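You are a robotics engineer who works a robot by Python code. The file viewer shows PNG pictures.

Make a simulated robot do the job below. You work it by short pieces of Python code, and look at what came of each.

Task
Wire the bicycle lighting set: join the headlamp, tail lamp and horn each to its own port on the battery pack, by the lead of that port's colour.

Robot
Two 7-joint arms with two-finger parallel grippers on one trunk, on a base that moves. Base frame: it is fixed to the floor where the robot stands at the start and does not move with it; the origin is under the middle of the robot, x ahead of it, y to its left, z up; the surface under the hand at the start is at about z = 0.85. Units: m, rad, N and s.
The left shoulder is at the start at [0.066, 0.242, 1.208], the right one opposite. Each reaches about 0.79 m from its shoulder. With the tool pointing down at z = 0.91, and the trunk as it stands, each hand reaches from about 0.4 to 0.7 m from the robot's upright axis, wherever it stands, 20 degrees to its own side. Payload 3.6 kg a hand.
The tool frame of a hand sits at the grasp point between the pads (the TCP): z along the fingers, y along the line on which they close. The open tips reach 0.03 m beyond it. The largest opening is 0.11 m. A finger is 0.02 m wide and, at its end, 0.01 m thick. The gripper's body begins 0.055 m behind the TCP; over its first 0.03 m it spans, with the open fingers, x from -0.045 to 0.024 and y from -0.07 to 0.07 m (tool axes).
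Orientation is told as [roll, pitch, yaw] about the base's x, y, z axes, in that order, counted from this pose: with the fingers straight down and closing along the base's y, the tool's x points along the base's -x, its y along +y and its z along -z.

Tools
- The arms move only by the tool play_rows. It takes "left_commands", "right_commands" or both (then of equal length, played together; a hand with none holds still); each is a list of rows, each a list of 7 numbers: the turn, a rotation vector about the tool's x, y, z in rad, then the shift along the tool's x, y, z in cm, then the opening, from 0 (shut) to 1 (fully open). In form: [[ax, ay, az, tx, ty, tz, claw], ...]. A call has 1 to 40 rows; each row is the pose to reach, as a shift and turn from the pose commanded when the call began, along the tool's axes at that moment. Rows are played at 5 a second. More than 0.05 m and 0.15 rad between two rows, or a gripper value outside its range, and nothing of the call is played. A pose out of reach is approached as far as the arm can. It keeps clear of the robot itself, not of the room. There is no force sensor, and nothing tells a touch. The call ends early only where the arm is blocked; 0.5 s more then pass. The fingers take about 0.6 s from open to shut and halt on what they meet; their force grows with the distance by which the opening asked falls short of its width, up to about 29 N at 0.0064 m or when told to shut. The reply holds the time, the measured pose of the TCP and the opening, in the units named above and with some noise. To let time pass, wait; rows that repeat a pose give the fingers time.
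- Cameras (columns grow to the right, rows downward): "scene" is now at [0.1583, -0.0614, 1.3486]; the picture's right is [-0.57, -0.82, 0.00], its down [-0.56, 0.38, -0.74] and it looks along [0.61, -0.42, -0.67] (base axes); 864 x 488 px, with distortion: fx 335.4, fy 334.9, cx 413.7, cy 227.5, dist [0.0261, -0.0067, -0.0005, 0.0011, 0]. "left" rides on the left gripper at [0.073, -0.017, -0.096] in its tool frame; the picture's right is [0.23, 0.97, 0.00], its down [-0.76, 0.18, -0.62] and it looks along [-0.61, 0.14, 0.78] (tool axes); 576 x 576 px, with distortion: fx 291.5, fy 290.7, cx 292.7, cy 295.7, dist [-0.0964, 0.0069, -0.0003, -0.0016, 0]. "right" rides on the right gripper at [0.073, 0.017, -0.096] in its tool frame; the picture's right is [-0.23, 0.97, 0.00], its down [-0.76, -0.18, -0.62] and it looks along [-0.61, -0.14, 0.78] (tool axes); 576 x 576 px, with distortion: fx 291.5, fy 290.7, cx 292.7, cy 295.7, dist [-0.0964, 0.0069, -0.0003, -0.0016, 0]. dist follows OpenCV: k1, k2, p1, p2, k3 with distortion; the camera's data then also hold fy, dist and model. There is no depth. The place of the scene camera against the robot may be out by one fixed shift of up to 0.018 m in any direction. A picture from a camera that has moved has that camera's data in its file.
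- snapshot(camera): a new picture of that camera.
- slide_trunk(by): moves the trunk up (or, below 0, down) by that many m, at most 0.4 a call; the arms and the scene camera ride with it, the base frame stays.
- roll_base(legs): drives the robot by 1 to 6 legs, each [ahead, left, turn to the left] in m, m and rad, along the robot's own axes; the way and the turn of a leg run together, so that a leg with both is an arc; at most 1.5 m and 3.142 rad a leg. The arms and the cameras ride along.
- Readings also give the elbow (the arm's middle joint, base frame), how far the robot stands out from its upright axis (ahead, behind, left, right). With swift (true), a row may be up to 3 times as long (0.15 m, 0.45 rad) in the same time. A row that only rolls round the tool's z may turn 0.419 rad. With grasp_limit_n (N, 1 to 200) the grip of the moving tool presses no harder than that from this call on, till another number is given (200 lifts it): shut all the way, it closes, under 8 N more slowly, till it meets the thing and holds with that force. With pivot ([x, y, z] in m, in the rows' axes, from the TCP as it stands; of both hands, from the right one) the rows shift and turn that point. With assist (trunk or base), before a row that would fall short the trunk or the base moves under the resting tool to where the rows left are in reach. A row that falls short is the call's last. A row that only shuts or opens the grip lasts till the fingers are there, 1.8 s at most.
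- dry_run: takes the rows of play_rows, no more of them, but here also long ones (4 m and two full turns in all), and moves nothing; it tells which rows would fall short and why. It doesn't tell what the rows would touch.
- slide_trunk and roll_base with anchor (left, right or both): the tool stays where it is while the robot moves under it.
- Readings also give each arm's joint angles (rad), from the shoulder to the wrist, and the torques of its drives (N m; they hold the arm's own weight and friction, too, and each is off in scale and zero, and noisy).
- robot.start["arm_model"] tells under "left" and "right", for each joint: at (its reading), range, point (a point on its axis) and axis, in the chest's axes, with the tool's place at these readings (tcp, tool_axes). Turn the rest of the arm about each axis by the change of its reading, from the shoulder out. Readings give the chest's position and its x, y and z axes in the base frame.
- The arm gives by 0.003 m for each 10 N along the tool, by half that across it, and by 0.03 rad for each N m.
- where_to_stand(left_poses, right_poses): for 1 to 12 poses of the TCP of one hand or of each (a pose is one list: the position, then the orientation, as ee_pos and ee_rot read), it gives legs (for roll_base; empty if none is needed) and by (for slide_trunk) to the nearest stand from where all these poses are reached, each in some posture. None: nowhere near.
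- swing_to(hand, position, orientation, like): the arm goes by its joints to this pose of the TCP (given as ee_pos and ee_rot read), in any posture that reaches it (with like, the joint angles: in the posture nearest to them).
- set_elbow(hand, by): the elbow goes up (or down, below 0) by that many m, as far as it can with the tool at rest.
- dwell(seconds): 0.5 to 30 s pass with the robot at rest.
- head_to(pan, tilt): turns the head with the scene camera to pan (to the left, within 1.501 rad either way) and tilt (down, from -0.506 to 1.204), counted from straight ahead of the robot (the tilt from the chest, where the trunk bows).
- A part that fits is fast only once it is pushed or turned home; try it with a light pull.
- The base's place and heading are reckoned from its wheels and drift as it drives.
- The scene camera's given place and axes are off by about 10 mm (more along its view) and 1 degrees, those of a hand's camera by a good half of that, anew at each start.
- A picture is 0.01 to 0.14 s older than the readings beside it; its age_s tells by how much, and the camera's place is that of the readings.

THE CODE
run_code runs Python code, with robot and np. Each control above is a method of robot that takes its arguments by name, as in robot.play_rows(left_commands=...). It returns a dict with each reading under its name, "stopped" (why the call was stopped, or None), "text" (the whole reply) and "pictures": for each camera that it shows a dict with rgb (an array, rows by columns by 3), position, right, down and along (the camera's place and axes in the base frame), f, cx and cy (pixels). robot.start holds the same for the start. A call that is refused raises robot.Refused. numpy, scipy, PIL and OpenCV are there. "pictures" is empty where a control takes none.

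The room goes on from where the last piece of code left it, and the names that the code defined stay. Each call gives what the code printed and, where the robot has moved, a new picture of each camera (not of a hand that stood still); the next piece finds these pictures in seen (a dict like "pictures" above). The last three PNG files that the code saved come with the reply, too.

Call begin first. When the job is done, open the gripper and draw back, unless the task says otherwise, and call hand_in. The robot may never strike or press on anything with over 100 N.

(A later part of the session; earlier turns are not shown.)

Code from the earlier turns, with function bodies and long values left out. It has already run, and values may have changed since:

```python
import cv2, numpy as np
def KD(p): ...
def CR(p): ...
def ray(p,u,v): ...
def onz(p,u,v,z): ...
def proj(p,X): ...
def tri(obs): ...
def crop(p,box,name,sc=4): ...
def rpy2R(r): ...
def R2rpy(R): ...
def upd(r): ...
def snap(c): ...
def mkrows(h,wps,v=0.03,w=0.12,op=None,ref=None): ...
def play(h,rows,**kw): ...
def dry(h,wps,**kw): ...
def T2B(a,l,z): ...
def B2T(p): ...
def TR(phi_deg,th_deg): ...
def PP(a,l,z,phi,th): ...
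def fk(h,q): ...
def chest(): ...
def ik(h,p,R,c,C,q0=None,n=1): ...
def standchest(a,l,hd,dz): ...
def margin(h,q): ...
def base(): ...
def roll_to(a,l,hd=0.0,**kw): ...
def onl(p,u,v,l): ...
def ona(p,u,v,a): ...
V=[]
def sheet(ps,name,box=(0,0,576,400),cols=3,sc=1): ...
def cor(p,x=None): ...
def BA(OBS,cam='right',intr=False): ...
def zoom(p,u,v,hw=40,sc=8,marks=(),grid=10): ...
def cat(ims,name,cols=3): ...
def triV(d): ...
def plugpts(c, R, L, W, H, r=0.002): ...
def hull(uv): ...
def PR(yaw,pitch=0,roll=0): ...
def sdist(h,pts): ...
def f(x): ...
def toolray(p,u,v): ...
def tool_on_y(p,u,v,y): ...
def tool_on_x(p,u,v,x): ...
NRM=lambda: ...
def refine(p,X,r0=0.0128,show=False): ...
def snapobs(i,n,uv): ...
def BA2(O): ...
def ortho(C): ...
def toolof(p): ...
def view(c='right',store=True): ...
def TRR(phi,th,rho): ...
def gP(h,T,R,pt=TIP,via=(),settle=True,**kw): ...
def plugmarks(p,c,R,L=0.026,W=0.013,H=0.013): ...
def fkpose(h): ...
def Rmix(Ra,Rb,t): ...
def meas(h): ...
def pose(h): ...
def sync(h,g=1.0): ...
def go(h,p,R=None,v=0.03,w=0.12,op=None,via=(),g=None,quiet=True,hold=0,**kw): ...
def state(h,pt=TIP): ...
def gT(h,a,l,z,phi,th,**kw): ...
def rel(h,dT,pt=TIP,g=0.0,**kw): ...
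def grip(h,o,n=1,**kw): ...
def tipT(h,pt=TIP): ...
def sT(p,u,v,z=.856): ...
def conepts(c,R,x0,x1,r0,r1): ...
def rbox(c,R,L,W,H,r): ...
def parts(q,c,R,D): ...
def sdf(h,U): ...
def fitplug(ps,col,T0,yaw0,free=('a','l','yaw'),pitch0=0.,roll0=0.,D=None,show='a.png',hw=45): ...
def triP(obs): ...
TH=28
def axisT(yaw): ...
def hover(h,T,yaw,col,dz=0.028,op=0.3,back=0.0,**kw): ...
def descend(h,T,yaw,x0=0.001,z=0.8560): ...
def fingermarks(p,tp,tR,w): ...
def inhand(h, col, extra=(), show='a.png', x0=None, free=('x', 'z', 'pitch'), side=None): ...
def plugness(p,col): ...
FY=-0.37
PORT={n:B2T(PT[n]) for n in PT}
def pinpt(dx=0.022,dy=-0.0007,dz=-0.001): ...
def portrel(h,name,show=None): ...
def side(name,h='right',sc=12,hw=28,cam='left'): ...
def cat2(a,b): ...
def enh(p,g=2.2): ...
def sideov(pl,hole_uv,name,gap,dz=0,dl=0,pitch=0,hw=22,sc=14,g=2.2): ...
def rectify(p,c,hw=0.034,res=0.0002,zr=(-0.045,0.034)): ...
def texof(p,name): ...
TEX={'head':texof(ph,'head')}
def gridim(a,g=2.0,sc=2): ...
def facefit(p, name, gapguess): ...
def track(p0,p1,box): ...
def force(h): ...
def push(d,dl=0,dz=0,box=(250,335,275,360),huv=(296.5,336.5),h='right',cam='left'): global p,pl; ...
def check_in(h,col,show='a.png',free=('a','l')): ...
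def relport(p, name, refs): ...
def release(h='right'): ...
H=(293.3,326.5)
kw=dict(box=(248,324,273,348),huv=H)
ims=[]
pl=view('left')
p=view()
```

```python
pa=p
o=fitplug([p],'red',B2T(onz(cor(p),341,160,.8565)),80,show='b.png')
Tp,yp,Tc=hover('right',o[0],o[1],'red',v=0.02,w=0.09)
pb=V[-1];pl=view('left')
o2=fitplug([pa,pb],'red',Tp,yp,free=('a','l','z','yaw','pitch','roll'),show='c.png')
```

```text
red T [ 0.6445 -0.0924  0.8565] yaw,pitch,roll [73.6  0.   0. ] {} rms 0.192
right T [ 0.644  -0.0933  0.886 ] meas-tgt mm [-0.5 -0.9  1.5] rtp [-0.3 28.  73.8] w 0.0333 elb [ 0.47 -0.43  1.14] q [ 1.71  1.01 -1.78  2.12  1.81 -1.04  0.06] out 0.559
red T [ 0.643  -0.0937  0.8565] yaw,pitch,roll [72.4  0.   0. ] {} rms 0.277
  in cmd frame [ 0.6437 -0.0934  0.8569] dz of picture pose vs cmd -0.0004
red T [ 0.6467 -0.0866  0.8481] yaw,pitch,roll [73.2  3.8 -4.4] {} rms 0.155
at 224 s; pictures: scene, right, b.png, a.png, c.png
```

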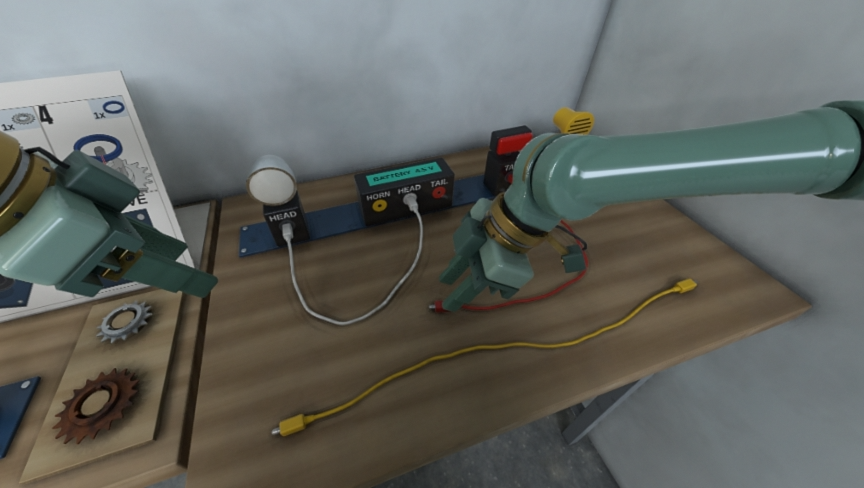

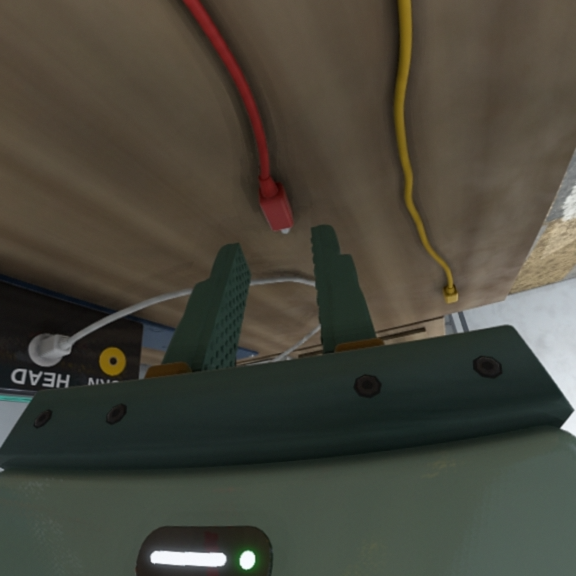

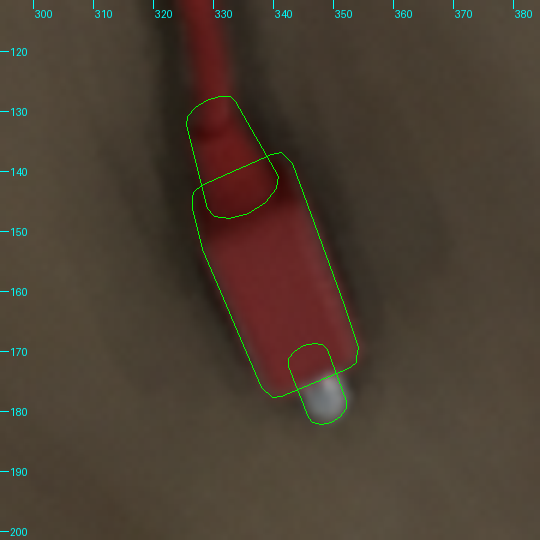

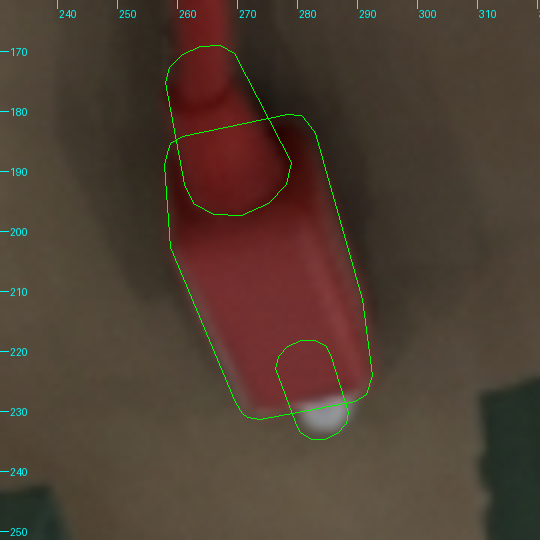

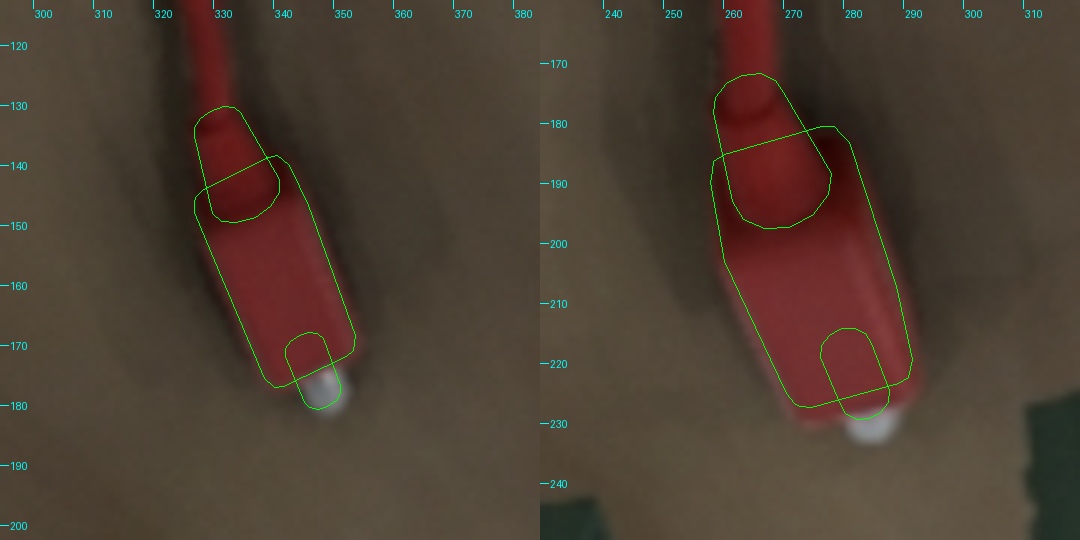

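```python
descend('right',(0.6437,-0.0932,.8565),73,x0=0.0005,z=0.8555)
p,o=check_in('right','red',free=('a','l','yaw'))
```

```text
right T [ 0.6432 -0.0923  0.8552] meas-tgt mm [-0.6  0.4 -0.3] rtp [-0.2 28.1 73.2] w 0.0333 elb [ 0.46 -0.43  1.12] q [ 1.64  1.   -1.8   2.09  1.72 -0.98  0.05] out 0.556
red T [0.7005 0.     0.9   ] yaw,pitch,roll [-0.3  0.   0. ] {} rms 0.259
at 226 s; pictures: scene, right, a.png
```

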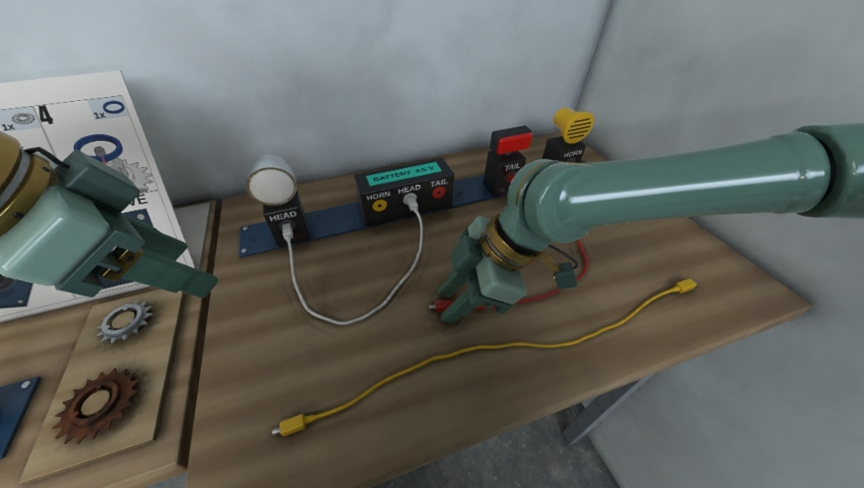

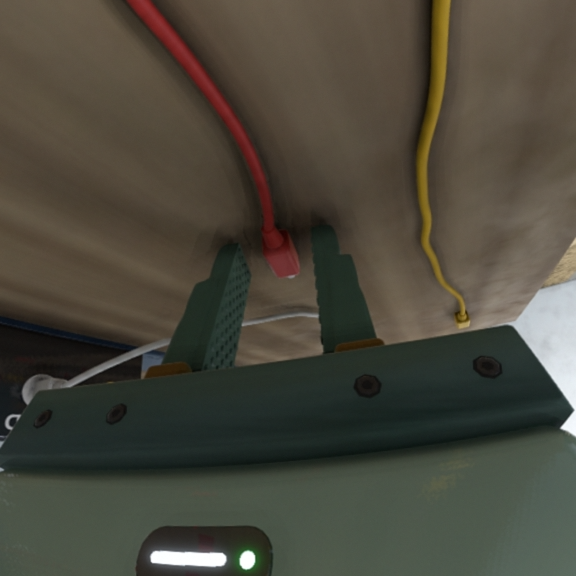

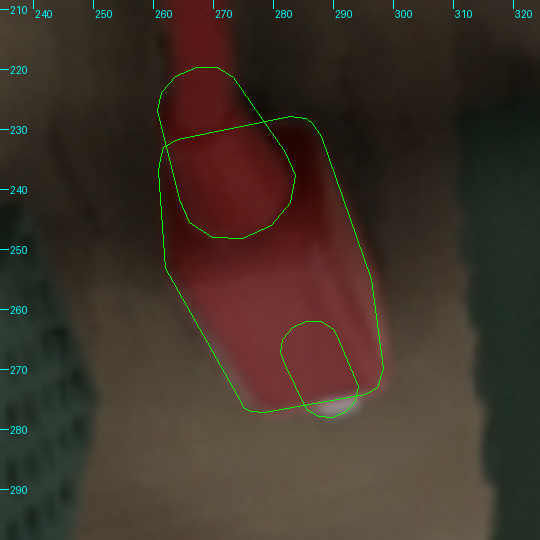

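```python
grip('right',0.0,grasp_limit_n=12); grip('right',0.0,grasp_limit_n=200)
pg0,o=check_in('right','red',free=('l','z'))
PIN=pinpt(dx=0.022,dy=-0.0005,dz=0.0005)
rel('right',(0,0,0.045),v=0.015)
gP('right',(0.745,-0.13,0.94),TR(35,TH),pt=PIN,v=0.015,w=0.08)
gP('right',PORT['red']+[-0.022,0,0.055],TR(FY,TH),pt=PIN,v=0.012,w=0.08,hold=2)
c1,z1=portrel('right','red');z1.save('b.png')
```

```text
width 0.0123
width 0.0116
red T [0.699  0.0005 0.9015] yaw,pitch,roll [0. 0. 0.] {} rms 0.248
right T [ 0.6439 -0.0929  0.9011] meas-tgt mm [ 0.  -0.2  0.6] rtp [ 0.1 28.  73.1] w 0.0116 elb [ 0.46 -0.43  1.14] q [ 1.73  1.02 -1.76  2.13  1.85 -1.08  0.09] out 0.559
right T [ 0.7452 -0.1308  0.9402] meas-tgt mm [ 0.2 -0.8  0.2] rtp [ 0.2 28.  34.9] w 0.0116 elb [ 0.47 -0.43  1.17] q [ 1.88  1.   -1.79  2.03  1.69 -1.17  0.79] out 0.559
right T [ 0.8205 -0.1606  0.9554] meas-tgt mm [ 0.5 -0.2  0.8] rtp [ 0.2 28.  -0.5] w 0.0116 elb [ 0.51 -0.38  1.2 ] q [ 1.98  0.78 -1.88  1.81  1.64 -1.35  1.51] out 0.513
port seen [ 0.8421 -0.1594  0.8982] rad 0.0126 inl 0.77 in cmd frame [ 0.8426 -0.16    0.8984] uv [287.9 217.5]
at 234 s; pictures: scene, right, a.png, b.png
```

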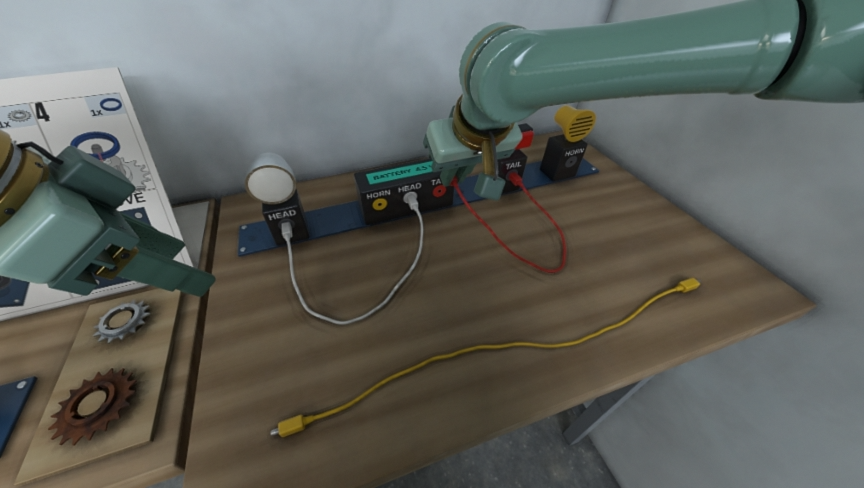

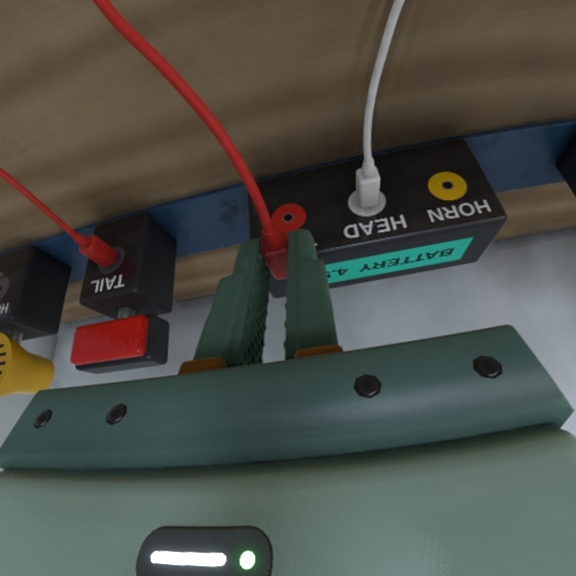

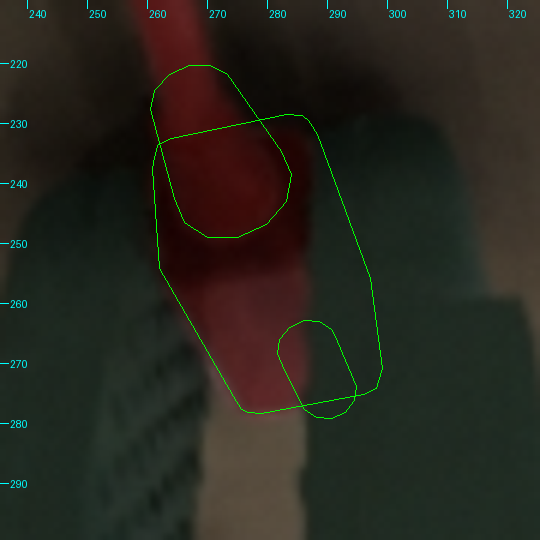

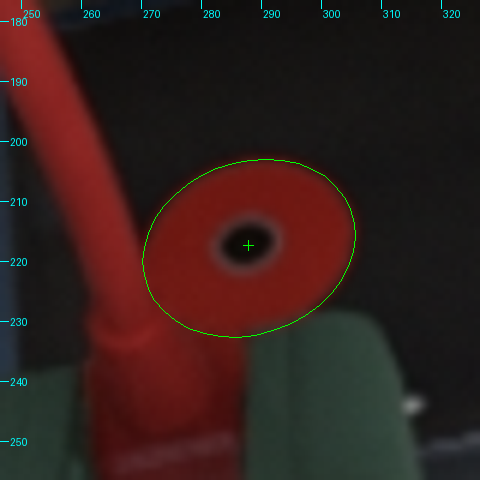

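```python
TEX['red']=texof(V[1],'red')
PIN=pinpt(dx=0.0232,dy=-0.0005,dz=0.0015)
tg=np.array([0.8423,-0.1601,0.8988])
gP('right',tg+[-0.006,0,0],TR(FY,TH),pt=PIN,via=[(tg+[-0.018,0,0],TR(FY,TH))],v=0.008,g=0.0,hold=2)
gT('left',0.768,-0.02,0.945,-74,33,op=0.5,v=0.02,via=[((0.74,0.02,1.01),TR(-74,33))])
pl,c,im=side('red');im.save('a.png')
p=view();relport(p,'red',('yellow','white','tail'))
cat([gridim(TEX['red']),gridim(facefit(p,'red',0.006))],'b.png')
```

```text
tex red [ 0.8421 -0.1604  0.9002] 0.012549924167340226 1.0
right T [ 0.8366 -0.1601  0.8981] meas-tgt mm [ 0.3 -0.  -0.7] rtp [ 0.3 28.  -0.5] w 0.0116 elb [ 0.53 -0.37  1.16] q [ 1.84  0.74 -1.88  1.72  1.49 -1.25  1.48] out 0.504
left T [ 0.7672 -0.0193  0.945 ] meas-tgt mm [-0.8  0.7  0. ] rtp [  0.1  32.9 -74.1] w 0.0552 elb [0.59 0.33 1.14] q [ 1.74  0.18 -1.7   1.33  1.96 -1.01  0.09] out 0.504
side: ring [ 0.8421 -0.1598  0.8984] inl 0.48 hole uv [302.  313.5] map uv [301.6 314.8] px/mm 1.00
  yellow shift mm [ 0.    0.62 -0.9 ] rad 12.74 inl 1.00 hole-pin mm [5.77 0.45 1.08]
  white shift mm [ 0.    0.2  -0.86] rad 12.70 inl 0.77 hole-pin mm [5.77 0.02 1.12]
  tail shift mm [ 0.    0.04 -0.74] rad 12.50 inl 0.77 hole-pin mm [ 5.77 -0.14  1.24]
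at 240 s; pictures: scene, right, left, a.png, b.png
```

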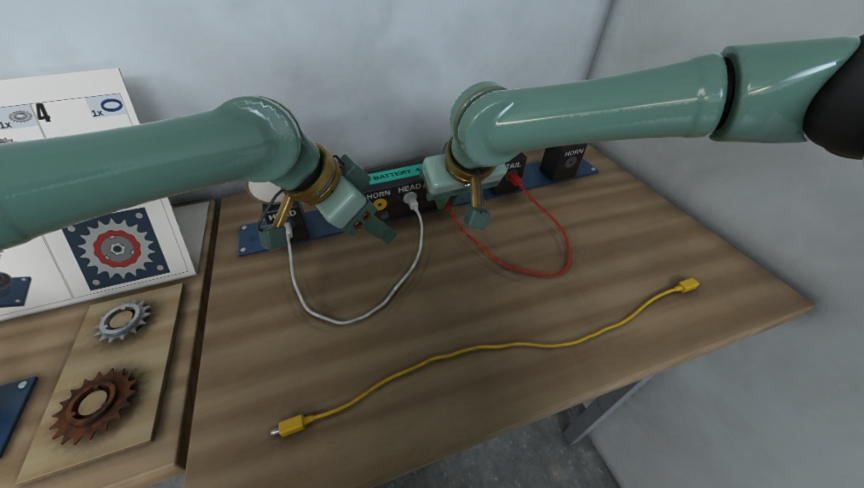

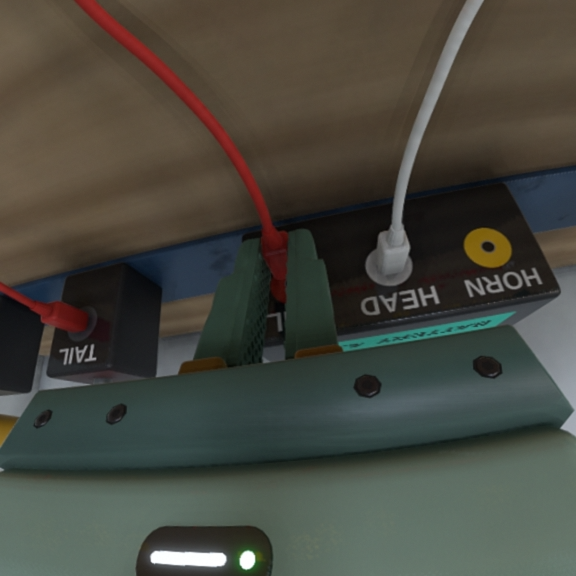

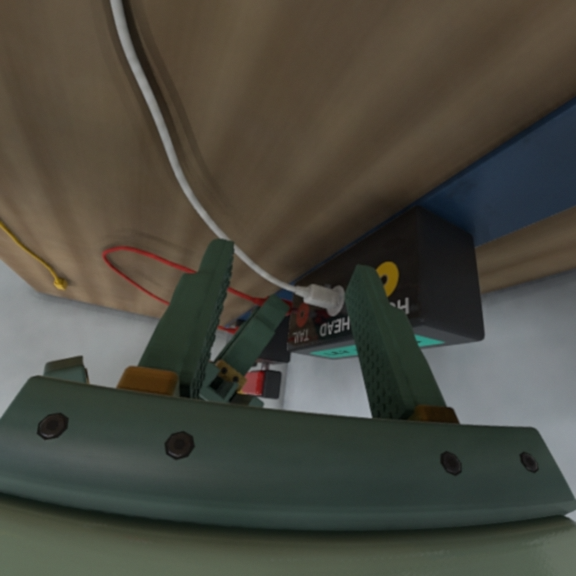

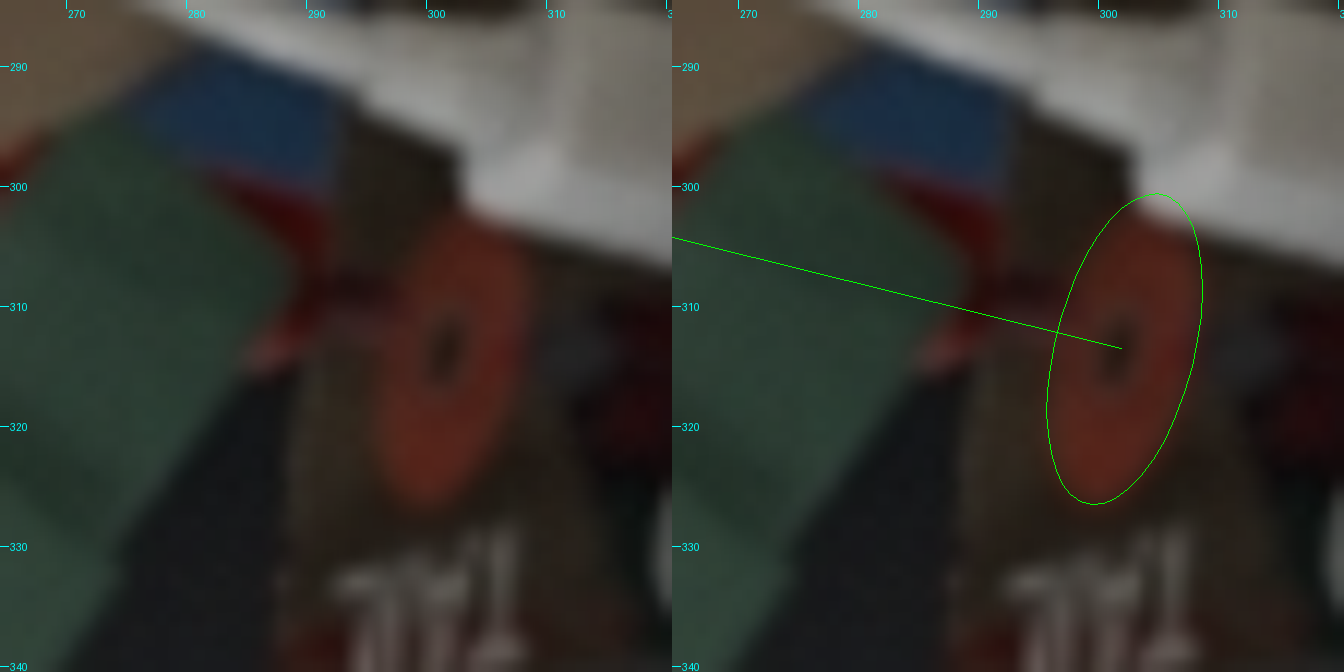

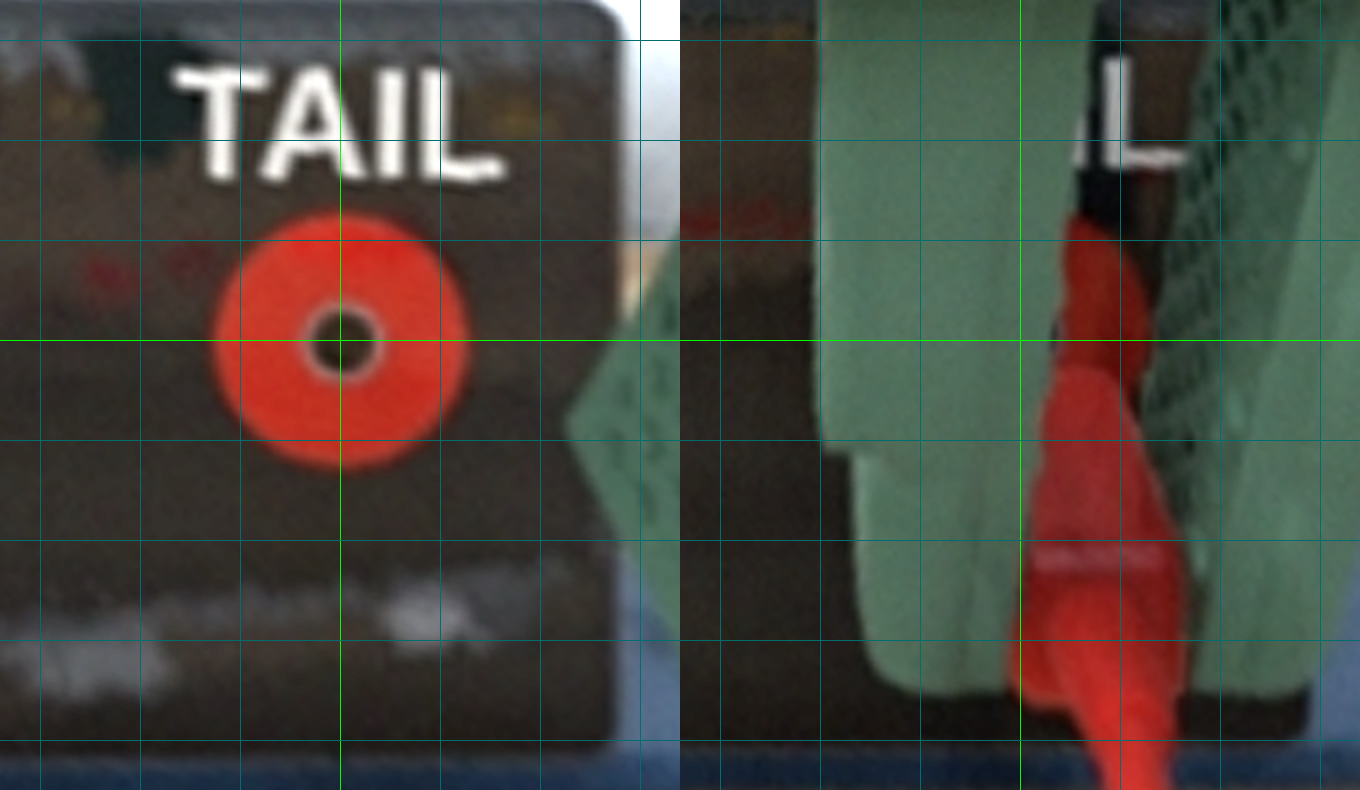

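```python
H=(301.8,313.7)
a0=sideov(pl,H,'red',0.005,g=3)
rel('right',(0.002,0.0,0.0010),pt=PIN,v=0.002,hold=2)
pl=view('left');p=view();relport(p,'red',('yellow','white','tail'))
cat([a0,zoom(enh(pl,3),H[0]-14,H[1]-3,22,14),sideov(pl,H,'red',0.003,g=3)],'a.png')
cat([gridim(TEX['red']),gridim(facefit(p,'red',0.003))],'b.png')
```

```text
right T [ 0.8398 -0.16    0.8981] meas-tgt mm [ 1.5  0.1 -1.7] rtp [ 0.4 28.  -0.5] w 0.0116 elb [ 0.53 -0.37  1.16] q [ 1.84  0.73 -1.88  1.7   1.49 -1.24  1.48] out 0.502
  yellow shift mm [ 0.    0.75 -1.02] rad 12.68 inl 1.00 hole-pin mm [2.82 0.22 1.24]
  white shift mm [ 0.    0.42 -1.12] rad 12.69 inl 0.77 hole-pin mm [ 2.82 -0.12  1.15]
  tail shift mm [ 0.01  0.94 -1.3 ] rad 12.45 inl 0.79 hole-pin mm [2.82 0.41 0.96]
at 241 s; pictures: scene, a.png, b.png
```

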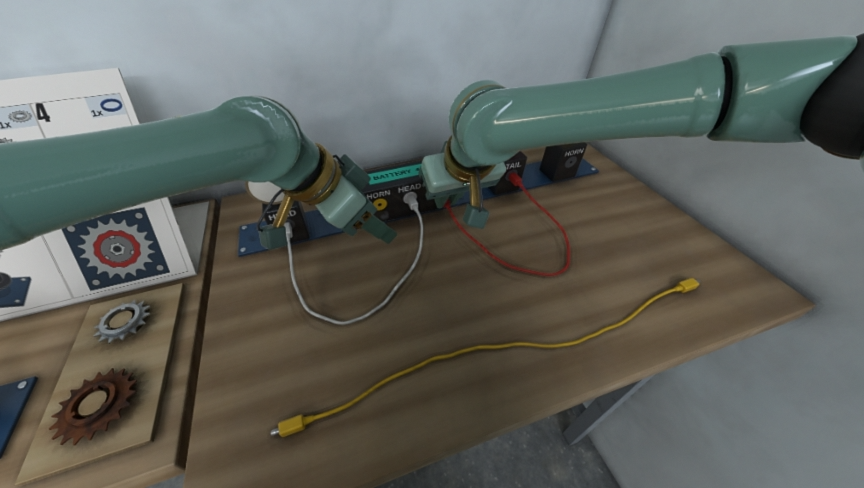

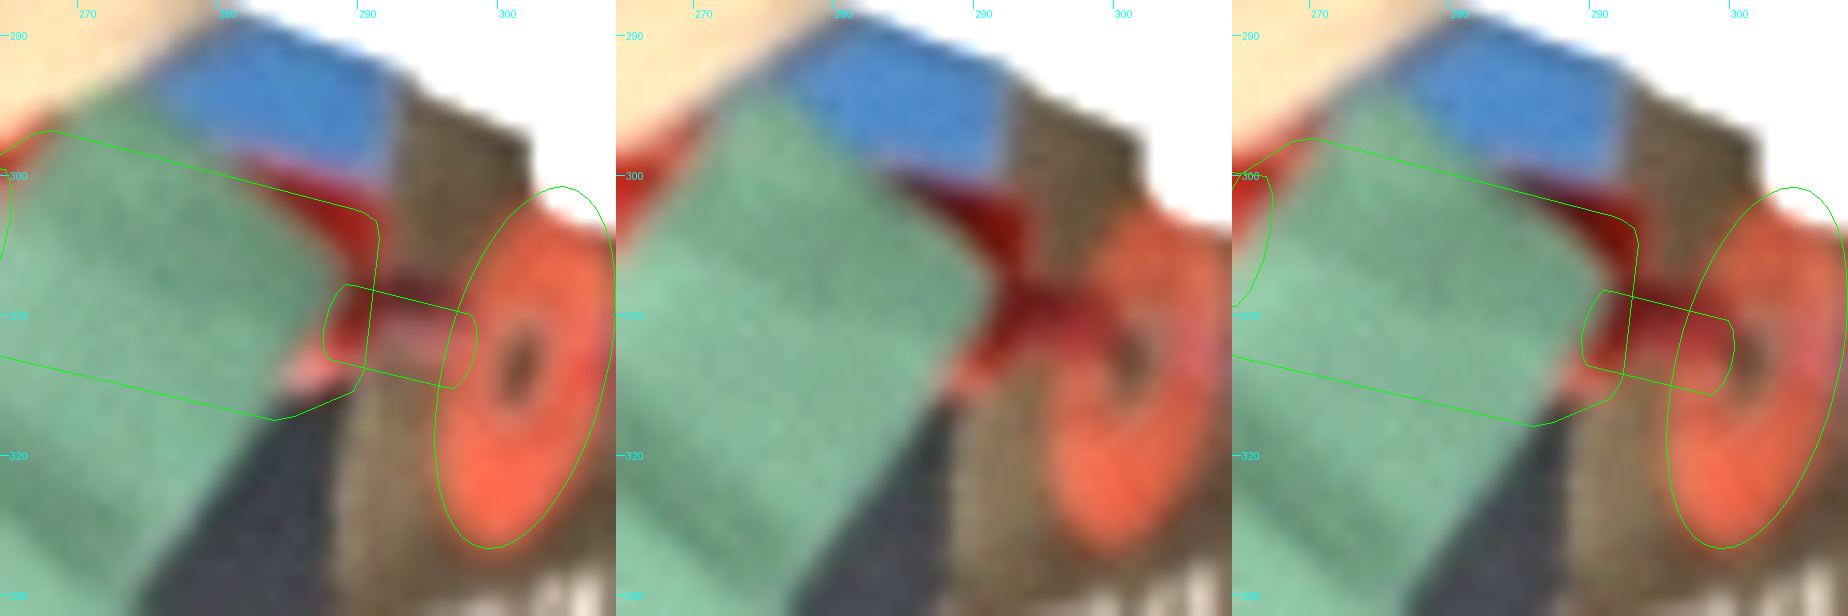

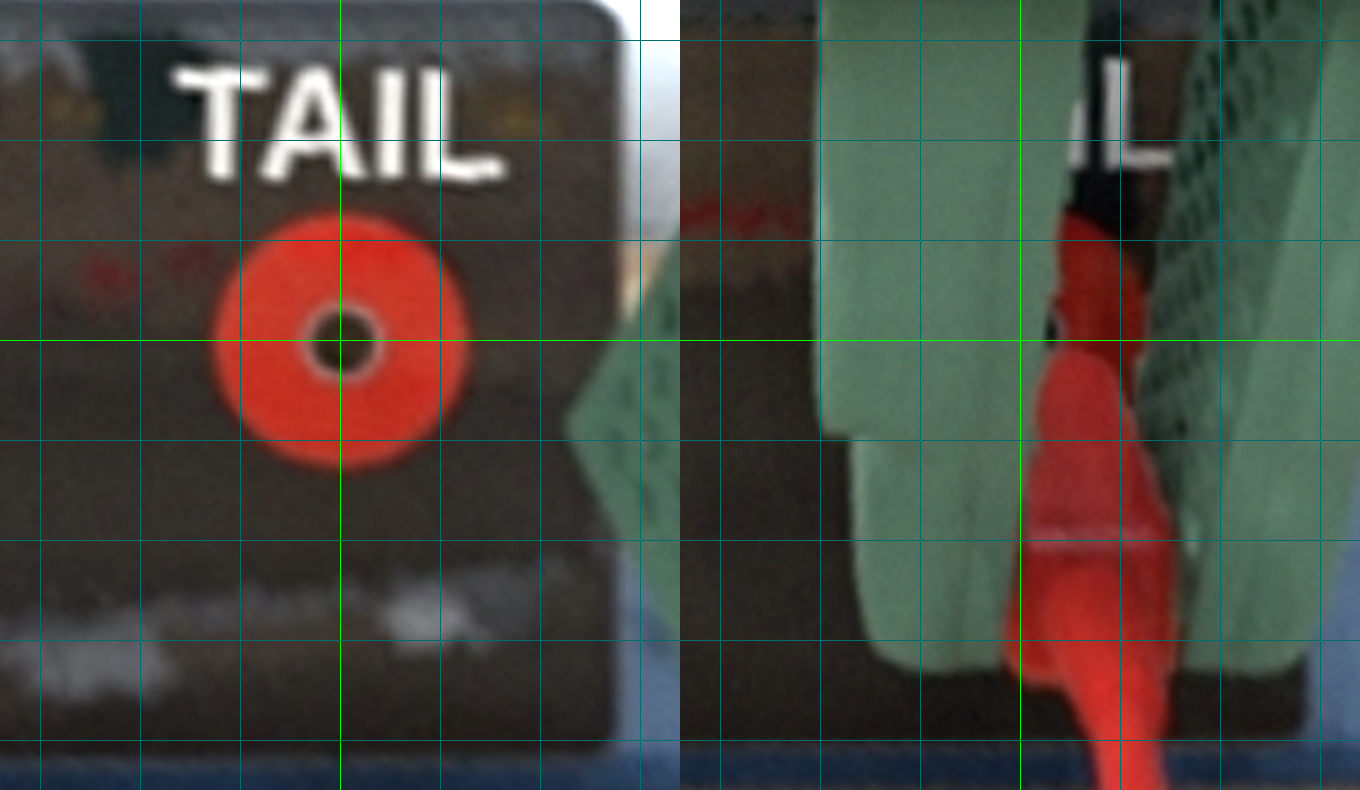

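```python
rel('right',(0.0005,0.0,0.0011),pt=PIN,v=0.002,hold=2)
pl=view('left');p=view();relport(p,'red',('yellow','white','tail'))
cat([zoom(enh(pl,3),H[0]-14,H[1]-3,22,14),sideov(pl,H,'red',0.002,g=3)],'a.png')
```

```text
right T [ 0.8386 -0.159   0.8996] meas-tgt mm [-0.2  1.1 -1.3] rtp [ 0.3 28.  -0.5] w 0.0116 elb [ 0.53 -0.37  1.17] q [ 1.84  0.73 -1.88  1.71  1.5  -1.25  1.48] out 0.502
  yellow shift mm [ 0.01  1.59 -0.92] rad 12.72 inl 1.00 hole-pin mm [ 4.01  0.2  -0.36]
  white shift mm [ 0.01  1.05 -0.98] rad 12.72 inl 0.77 hole-pin mm [ 4.01 -0.33 -0.42]
  tail shift mm [ 0.    0.36 -1.2 ] rad 12.56 inl 0.77 hole-pin mm [ 4.   -1.03 -0.64]
at 241 s; pictures: scene, a.png
```

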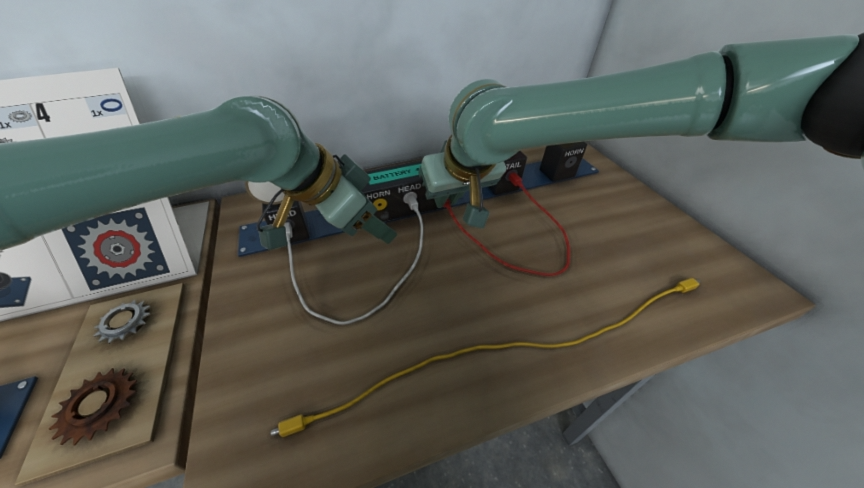

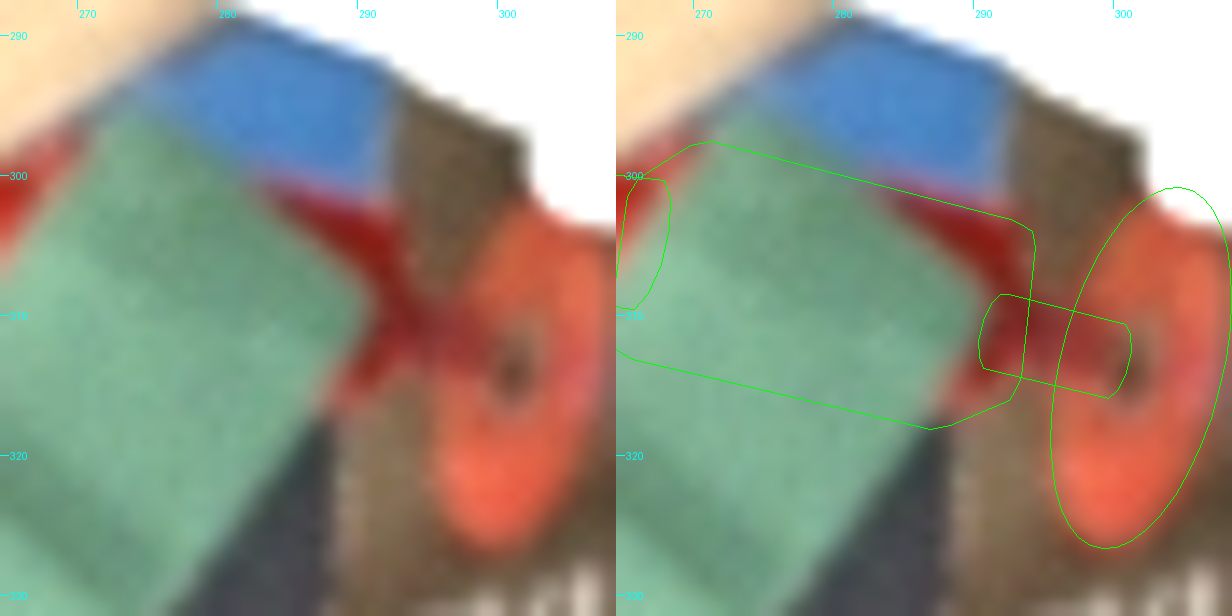

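```python
pl0=pl;pr0=p;J,t0_=force('right');ims=[]
kw=dict(box=(254,310,280,334),huv=H)
push(0.0035,dz=0.0006,**kw);push(0.003,**kw);push(0.003,**kw)
cat(ims,'a.png')
```

```text
right T [ 0.8422 -0.16    0.8995] meas-tgt mm [-0.1  0.1 -2. ] rtp [ 0.3 27.9 -0.4] w 0.0116 elb [ 0.53 -0.37  1.16] q [ 1.84  0.72 -1.88  1.69  1.51 -1.24  1.46] out 0.501
   finger shift px (array([3.8, 1.4]), 0.95) plug in hand px (array([0., 0.]), 0.98) F est [ 2.2 -0.4  0.6]
right T [ 0.8433 -0.16    0.9   ] meas-tgt mm [-2.   0.2 -1.5] rtp [-0.4 27.7 -0.1] w 0.0116 elb [ 0.53 -0.37  1.16] q [ 1.84  0.71 -1.88  1.68  1.51 -1.25  1.46] out 0.498
   finger shift px (array([5.8, 1.8]), 0.96) plug in hand px (array([0., 0.]), 0.98) F est [5.6 0.1 0.9]
right T [ 0.8451 -0.1605  0.9003] meas-tgt mm [-3.2 -0.3 -1.2] rtp [-0.4 27.5 -0.2] w 0.0116 elb [ 0.53 -0.36  1.16] q [ 1.84  0.71 -1.88  1.66  1.52 -1.25  1.45] out 0.497
   finger shift px (array([8., 2.]), 0.94) plug in hand px (array([0., 0.]), 0.98) F est [8.2 0.1 1.3]
at 245 s; pictures: scene, right, a.png
```

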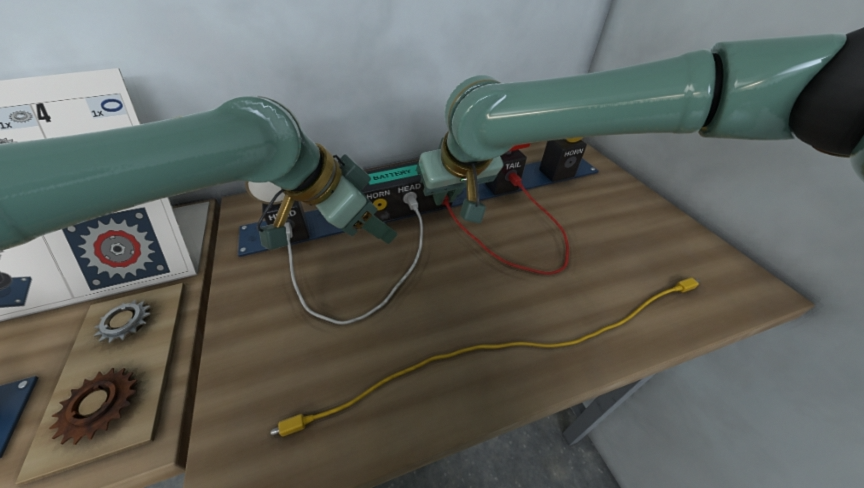

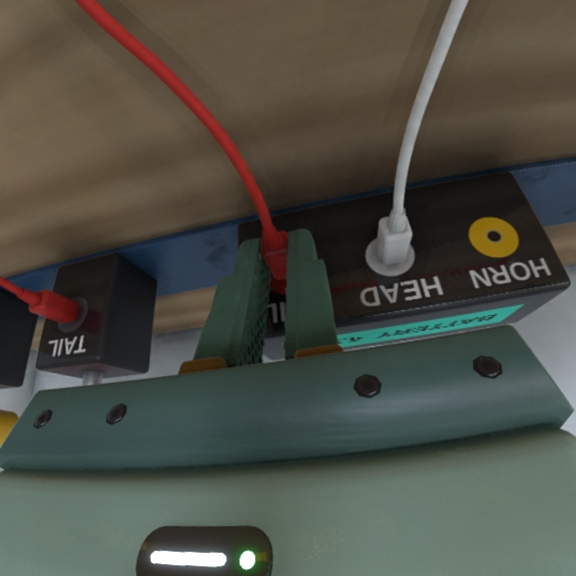

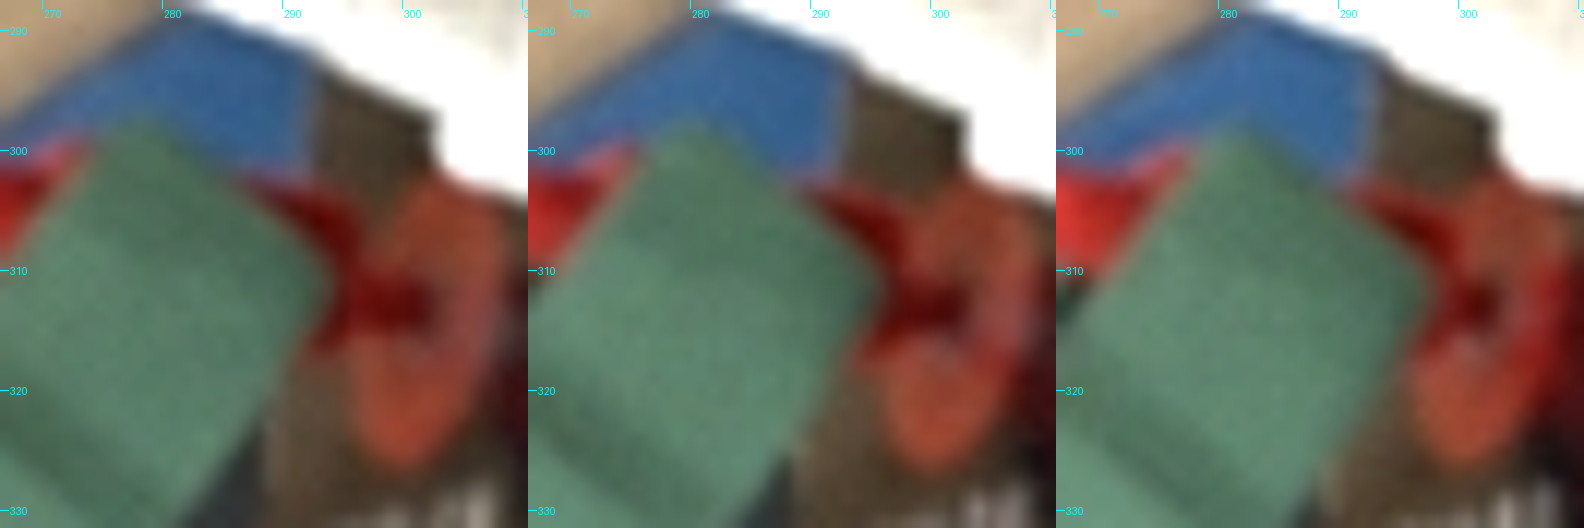

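```python
ims=[]
push(0.003,**kw);push(0.0025,**kw);push(0.002,**kw);push(0.0015,**kw)
cat(ims,'c.png',2)
```

```text
right T [ 0.8469 -0.16    0.8987] meas-tgt mm [-4.4  0.1 -2.8] rtp [-0.4 27.3 -0.1] w 0.0116 elb [ 0.53 -0.36  1.16] q [ 1.84  0.7  -1.88  1.66  1.53 -1.25  1.44] out 0.496
   finger shift px (array([9.4, 2.4]), 0.94) plug in hand px (array([0., 0.]), 0.98) F est [14.8  1.3 -0.2]
right T [ 0.8503 -0.1607  0.9002] meas-tgt mm [-3.5 -0.5 -1.3] rtp [-0.1 27.3 -0.3] w 0.0116 elb [ 0.53 -0.36  1.16] q [ 1.84  0.7  -1.87  1.64  1.54 -1.25  1.42] out 0.495
   finger shift px (array([13. ,  3.4]), 0.9) plug in hand px (array([0., 0.]), 0.98) F est [12.6  0.6  1.8]
right T [ 0.8503 -0.1607  0.9002] meas-tgt mm [-5.5 -0.5 -1.3] rtp [-0.1 27.2 -0.3] w 0.0116 elb [ 0.53 -0.36  1.16] q [ 1.83  0.7  -1.87  1.63  1.54 -1.25  1.42] out 0.494
   finger shift px (array([14.2,  3. ]), 0.9) plug in hand px (array([0., 0.]), 0.97) F est [16.2  0.3  1.9]
right T [ 0.8504 -0.1601  0.9   ] meas-tgt mm [-6.9  0.1 -1.5] rtp [-0.2 27.  -0.1] w 0.0116 elb [ 0.53 -0.36  1.16] q [ 1.83  0.69 -1.87  1.62  1.55 -1.25  1.41] out 0.493
   finger shift px (array([14.6,  3. ]), 0.88) plug in hand px (array([0., 0.]), 0.98) F est [23.3  1.6  0.4]
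at 250 s; pictures: scene, right, c.png
```

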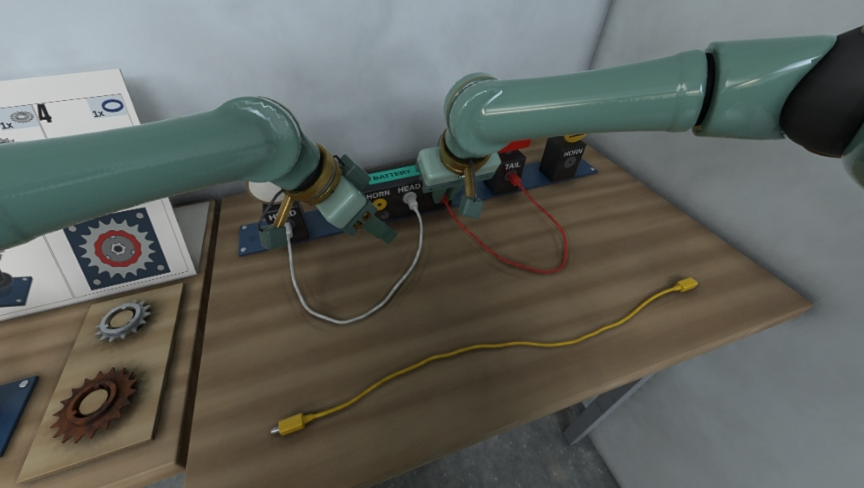

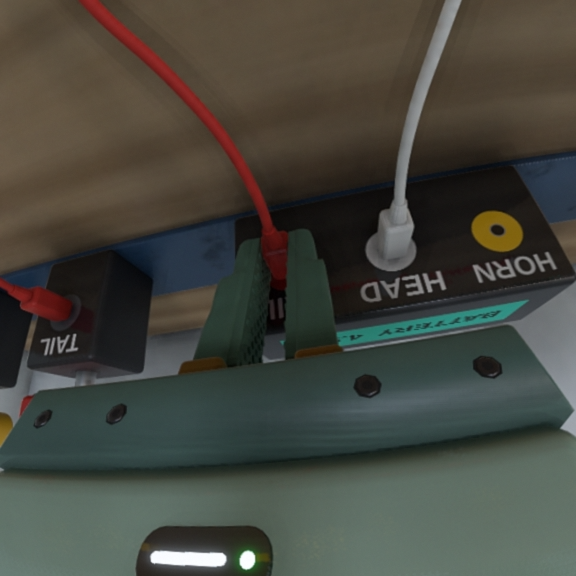

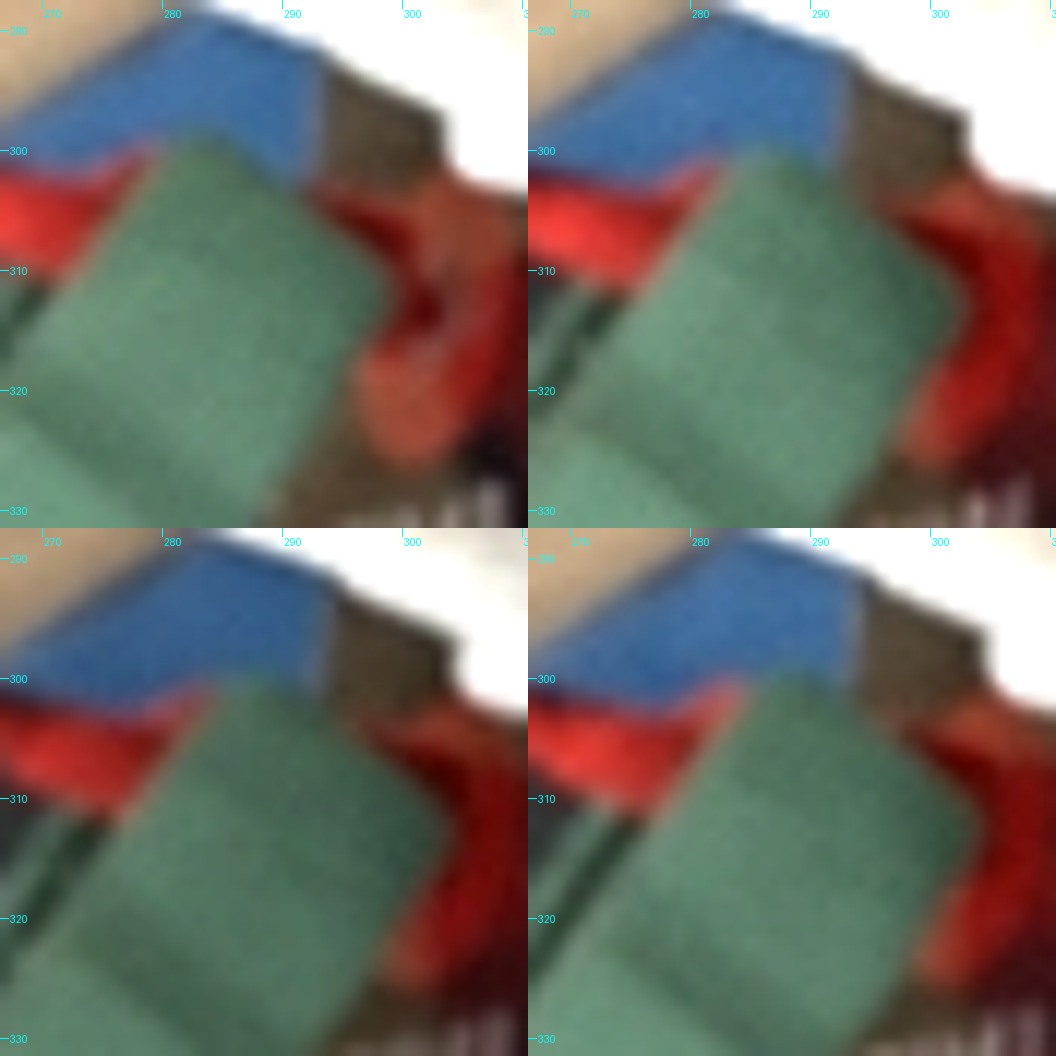

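```python
push(-0.0062,dz=-0.0007,**kw);push(-0.002,**kw);push(0.0025,**kw)
release()
pl=view('left')
cat([zoom(enh(pl,2),H[0]-14,H[1]-3,26,10),sideov(pl,H,'red',-0.009,hw=26,sc=10,g=2)],'a.png')
gT('left',0.66,0.18,1.05,-60,25,op=0.5,v=0.025,via=[((0.75,-0.01,1.01),TR(-74,33))])
gP('right',(0.60,-0.40,0.96),TR(-55,20),op=0.3,via=[((0.75,-0.20,1.0),TR(-5,25))])
p=view();ps=view('scene')
```

```text
right T [ 0.8508 -0.1604  0.8994] meas-tgt mm [-0.3 -0.2 -1.4] rtp [-0.1 27.8 -0.3] w 0.0116 elb [ 0.53 -0.36  1.16] q [ 1.83  0.7  -1.87  1.65  1.52 -1.25  1.44] out 0.496
   finger shift px (array([12.4,  3.4]), 0.91) plug in hand px (array([0., 0.]), 0.97) F est [4.  2.2 1.1]
right T [ 0.851  -0.1606  0.8995] meas-tgt mm [ 1.9 -0.4 -1.3] rtp [-0.1 28.  -0.3] w 0.0116 elb [ 0.53 -0.36  1.16] q [ 1.83  0.71 -1.87  1.66  1.51 -1.25  1.44] out 0.497
   finger shift px (array([11.6,  3.6]), 0.91) plug in hand px (array([0., 0.]), 0.98) F est [-2.1  1.1  0.7]
right T [ 0.8502 -0.1602  0.8997] meas-tgt mm [-1.4 -0.  -1.1] rtp [-0.1 27.8 -0.2] w 0.0116 elb [ 0.53 -0.36  1.16] q [ 1.83  0.7  -1.87  1.65  1.52 -1.24  1.44] out 0.496
   finger shift px (array([12.4,  3.4]), 0.92) plug in hand px (array([0., 0.]), 0.97) F est [ 1.1 -0.6  1.7]
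width 0.0309
right T [ 0.7977 -0.1592  0.9541] meas-tgt mm [-0.7  0.3 -0.2] rtp [-0.  27.9 -0.3] w 0.0309 elb [ 0.51 -0.38  1.2 ] q [ 1.97  0.77 -1.87  1.81  1.63 -1.36  1.51] out 0.512
left T [0.6589 0.1808 1.0502] meas-tgt mm [-1.1  0.8  0.2] rtp [ -0.1  25.2 -60. ] w 0.0552 elb [0.5  0.51 1.24] q [ 2.17  0.83 -1.82  2.11  2.1  -1.24  0.56] out 0.511
right T [ 0.5999 -0.4002  0.9575] meas-tgt mm [-0.1 -0.2 -2.5] rtp [  0.1  19.9 -55. ] w 0.0331 elb [ 0.31 -0.49  1.16] q [ 2.23  1.54 -2.01  2.22  1.9  -1.97  2.25] out 0.619
at 262 s; pictures: scene, right, left, a.png
```

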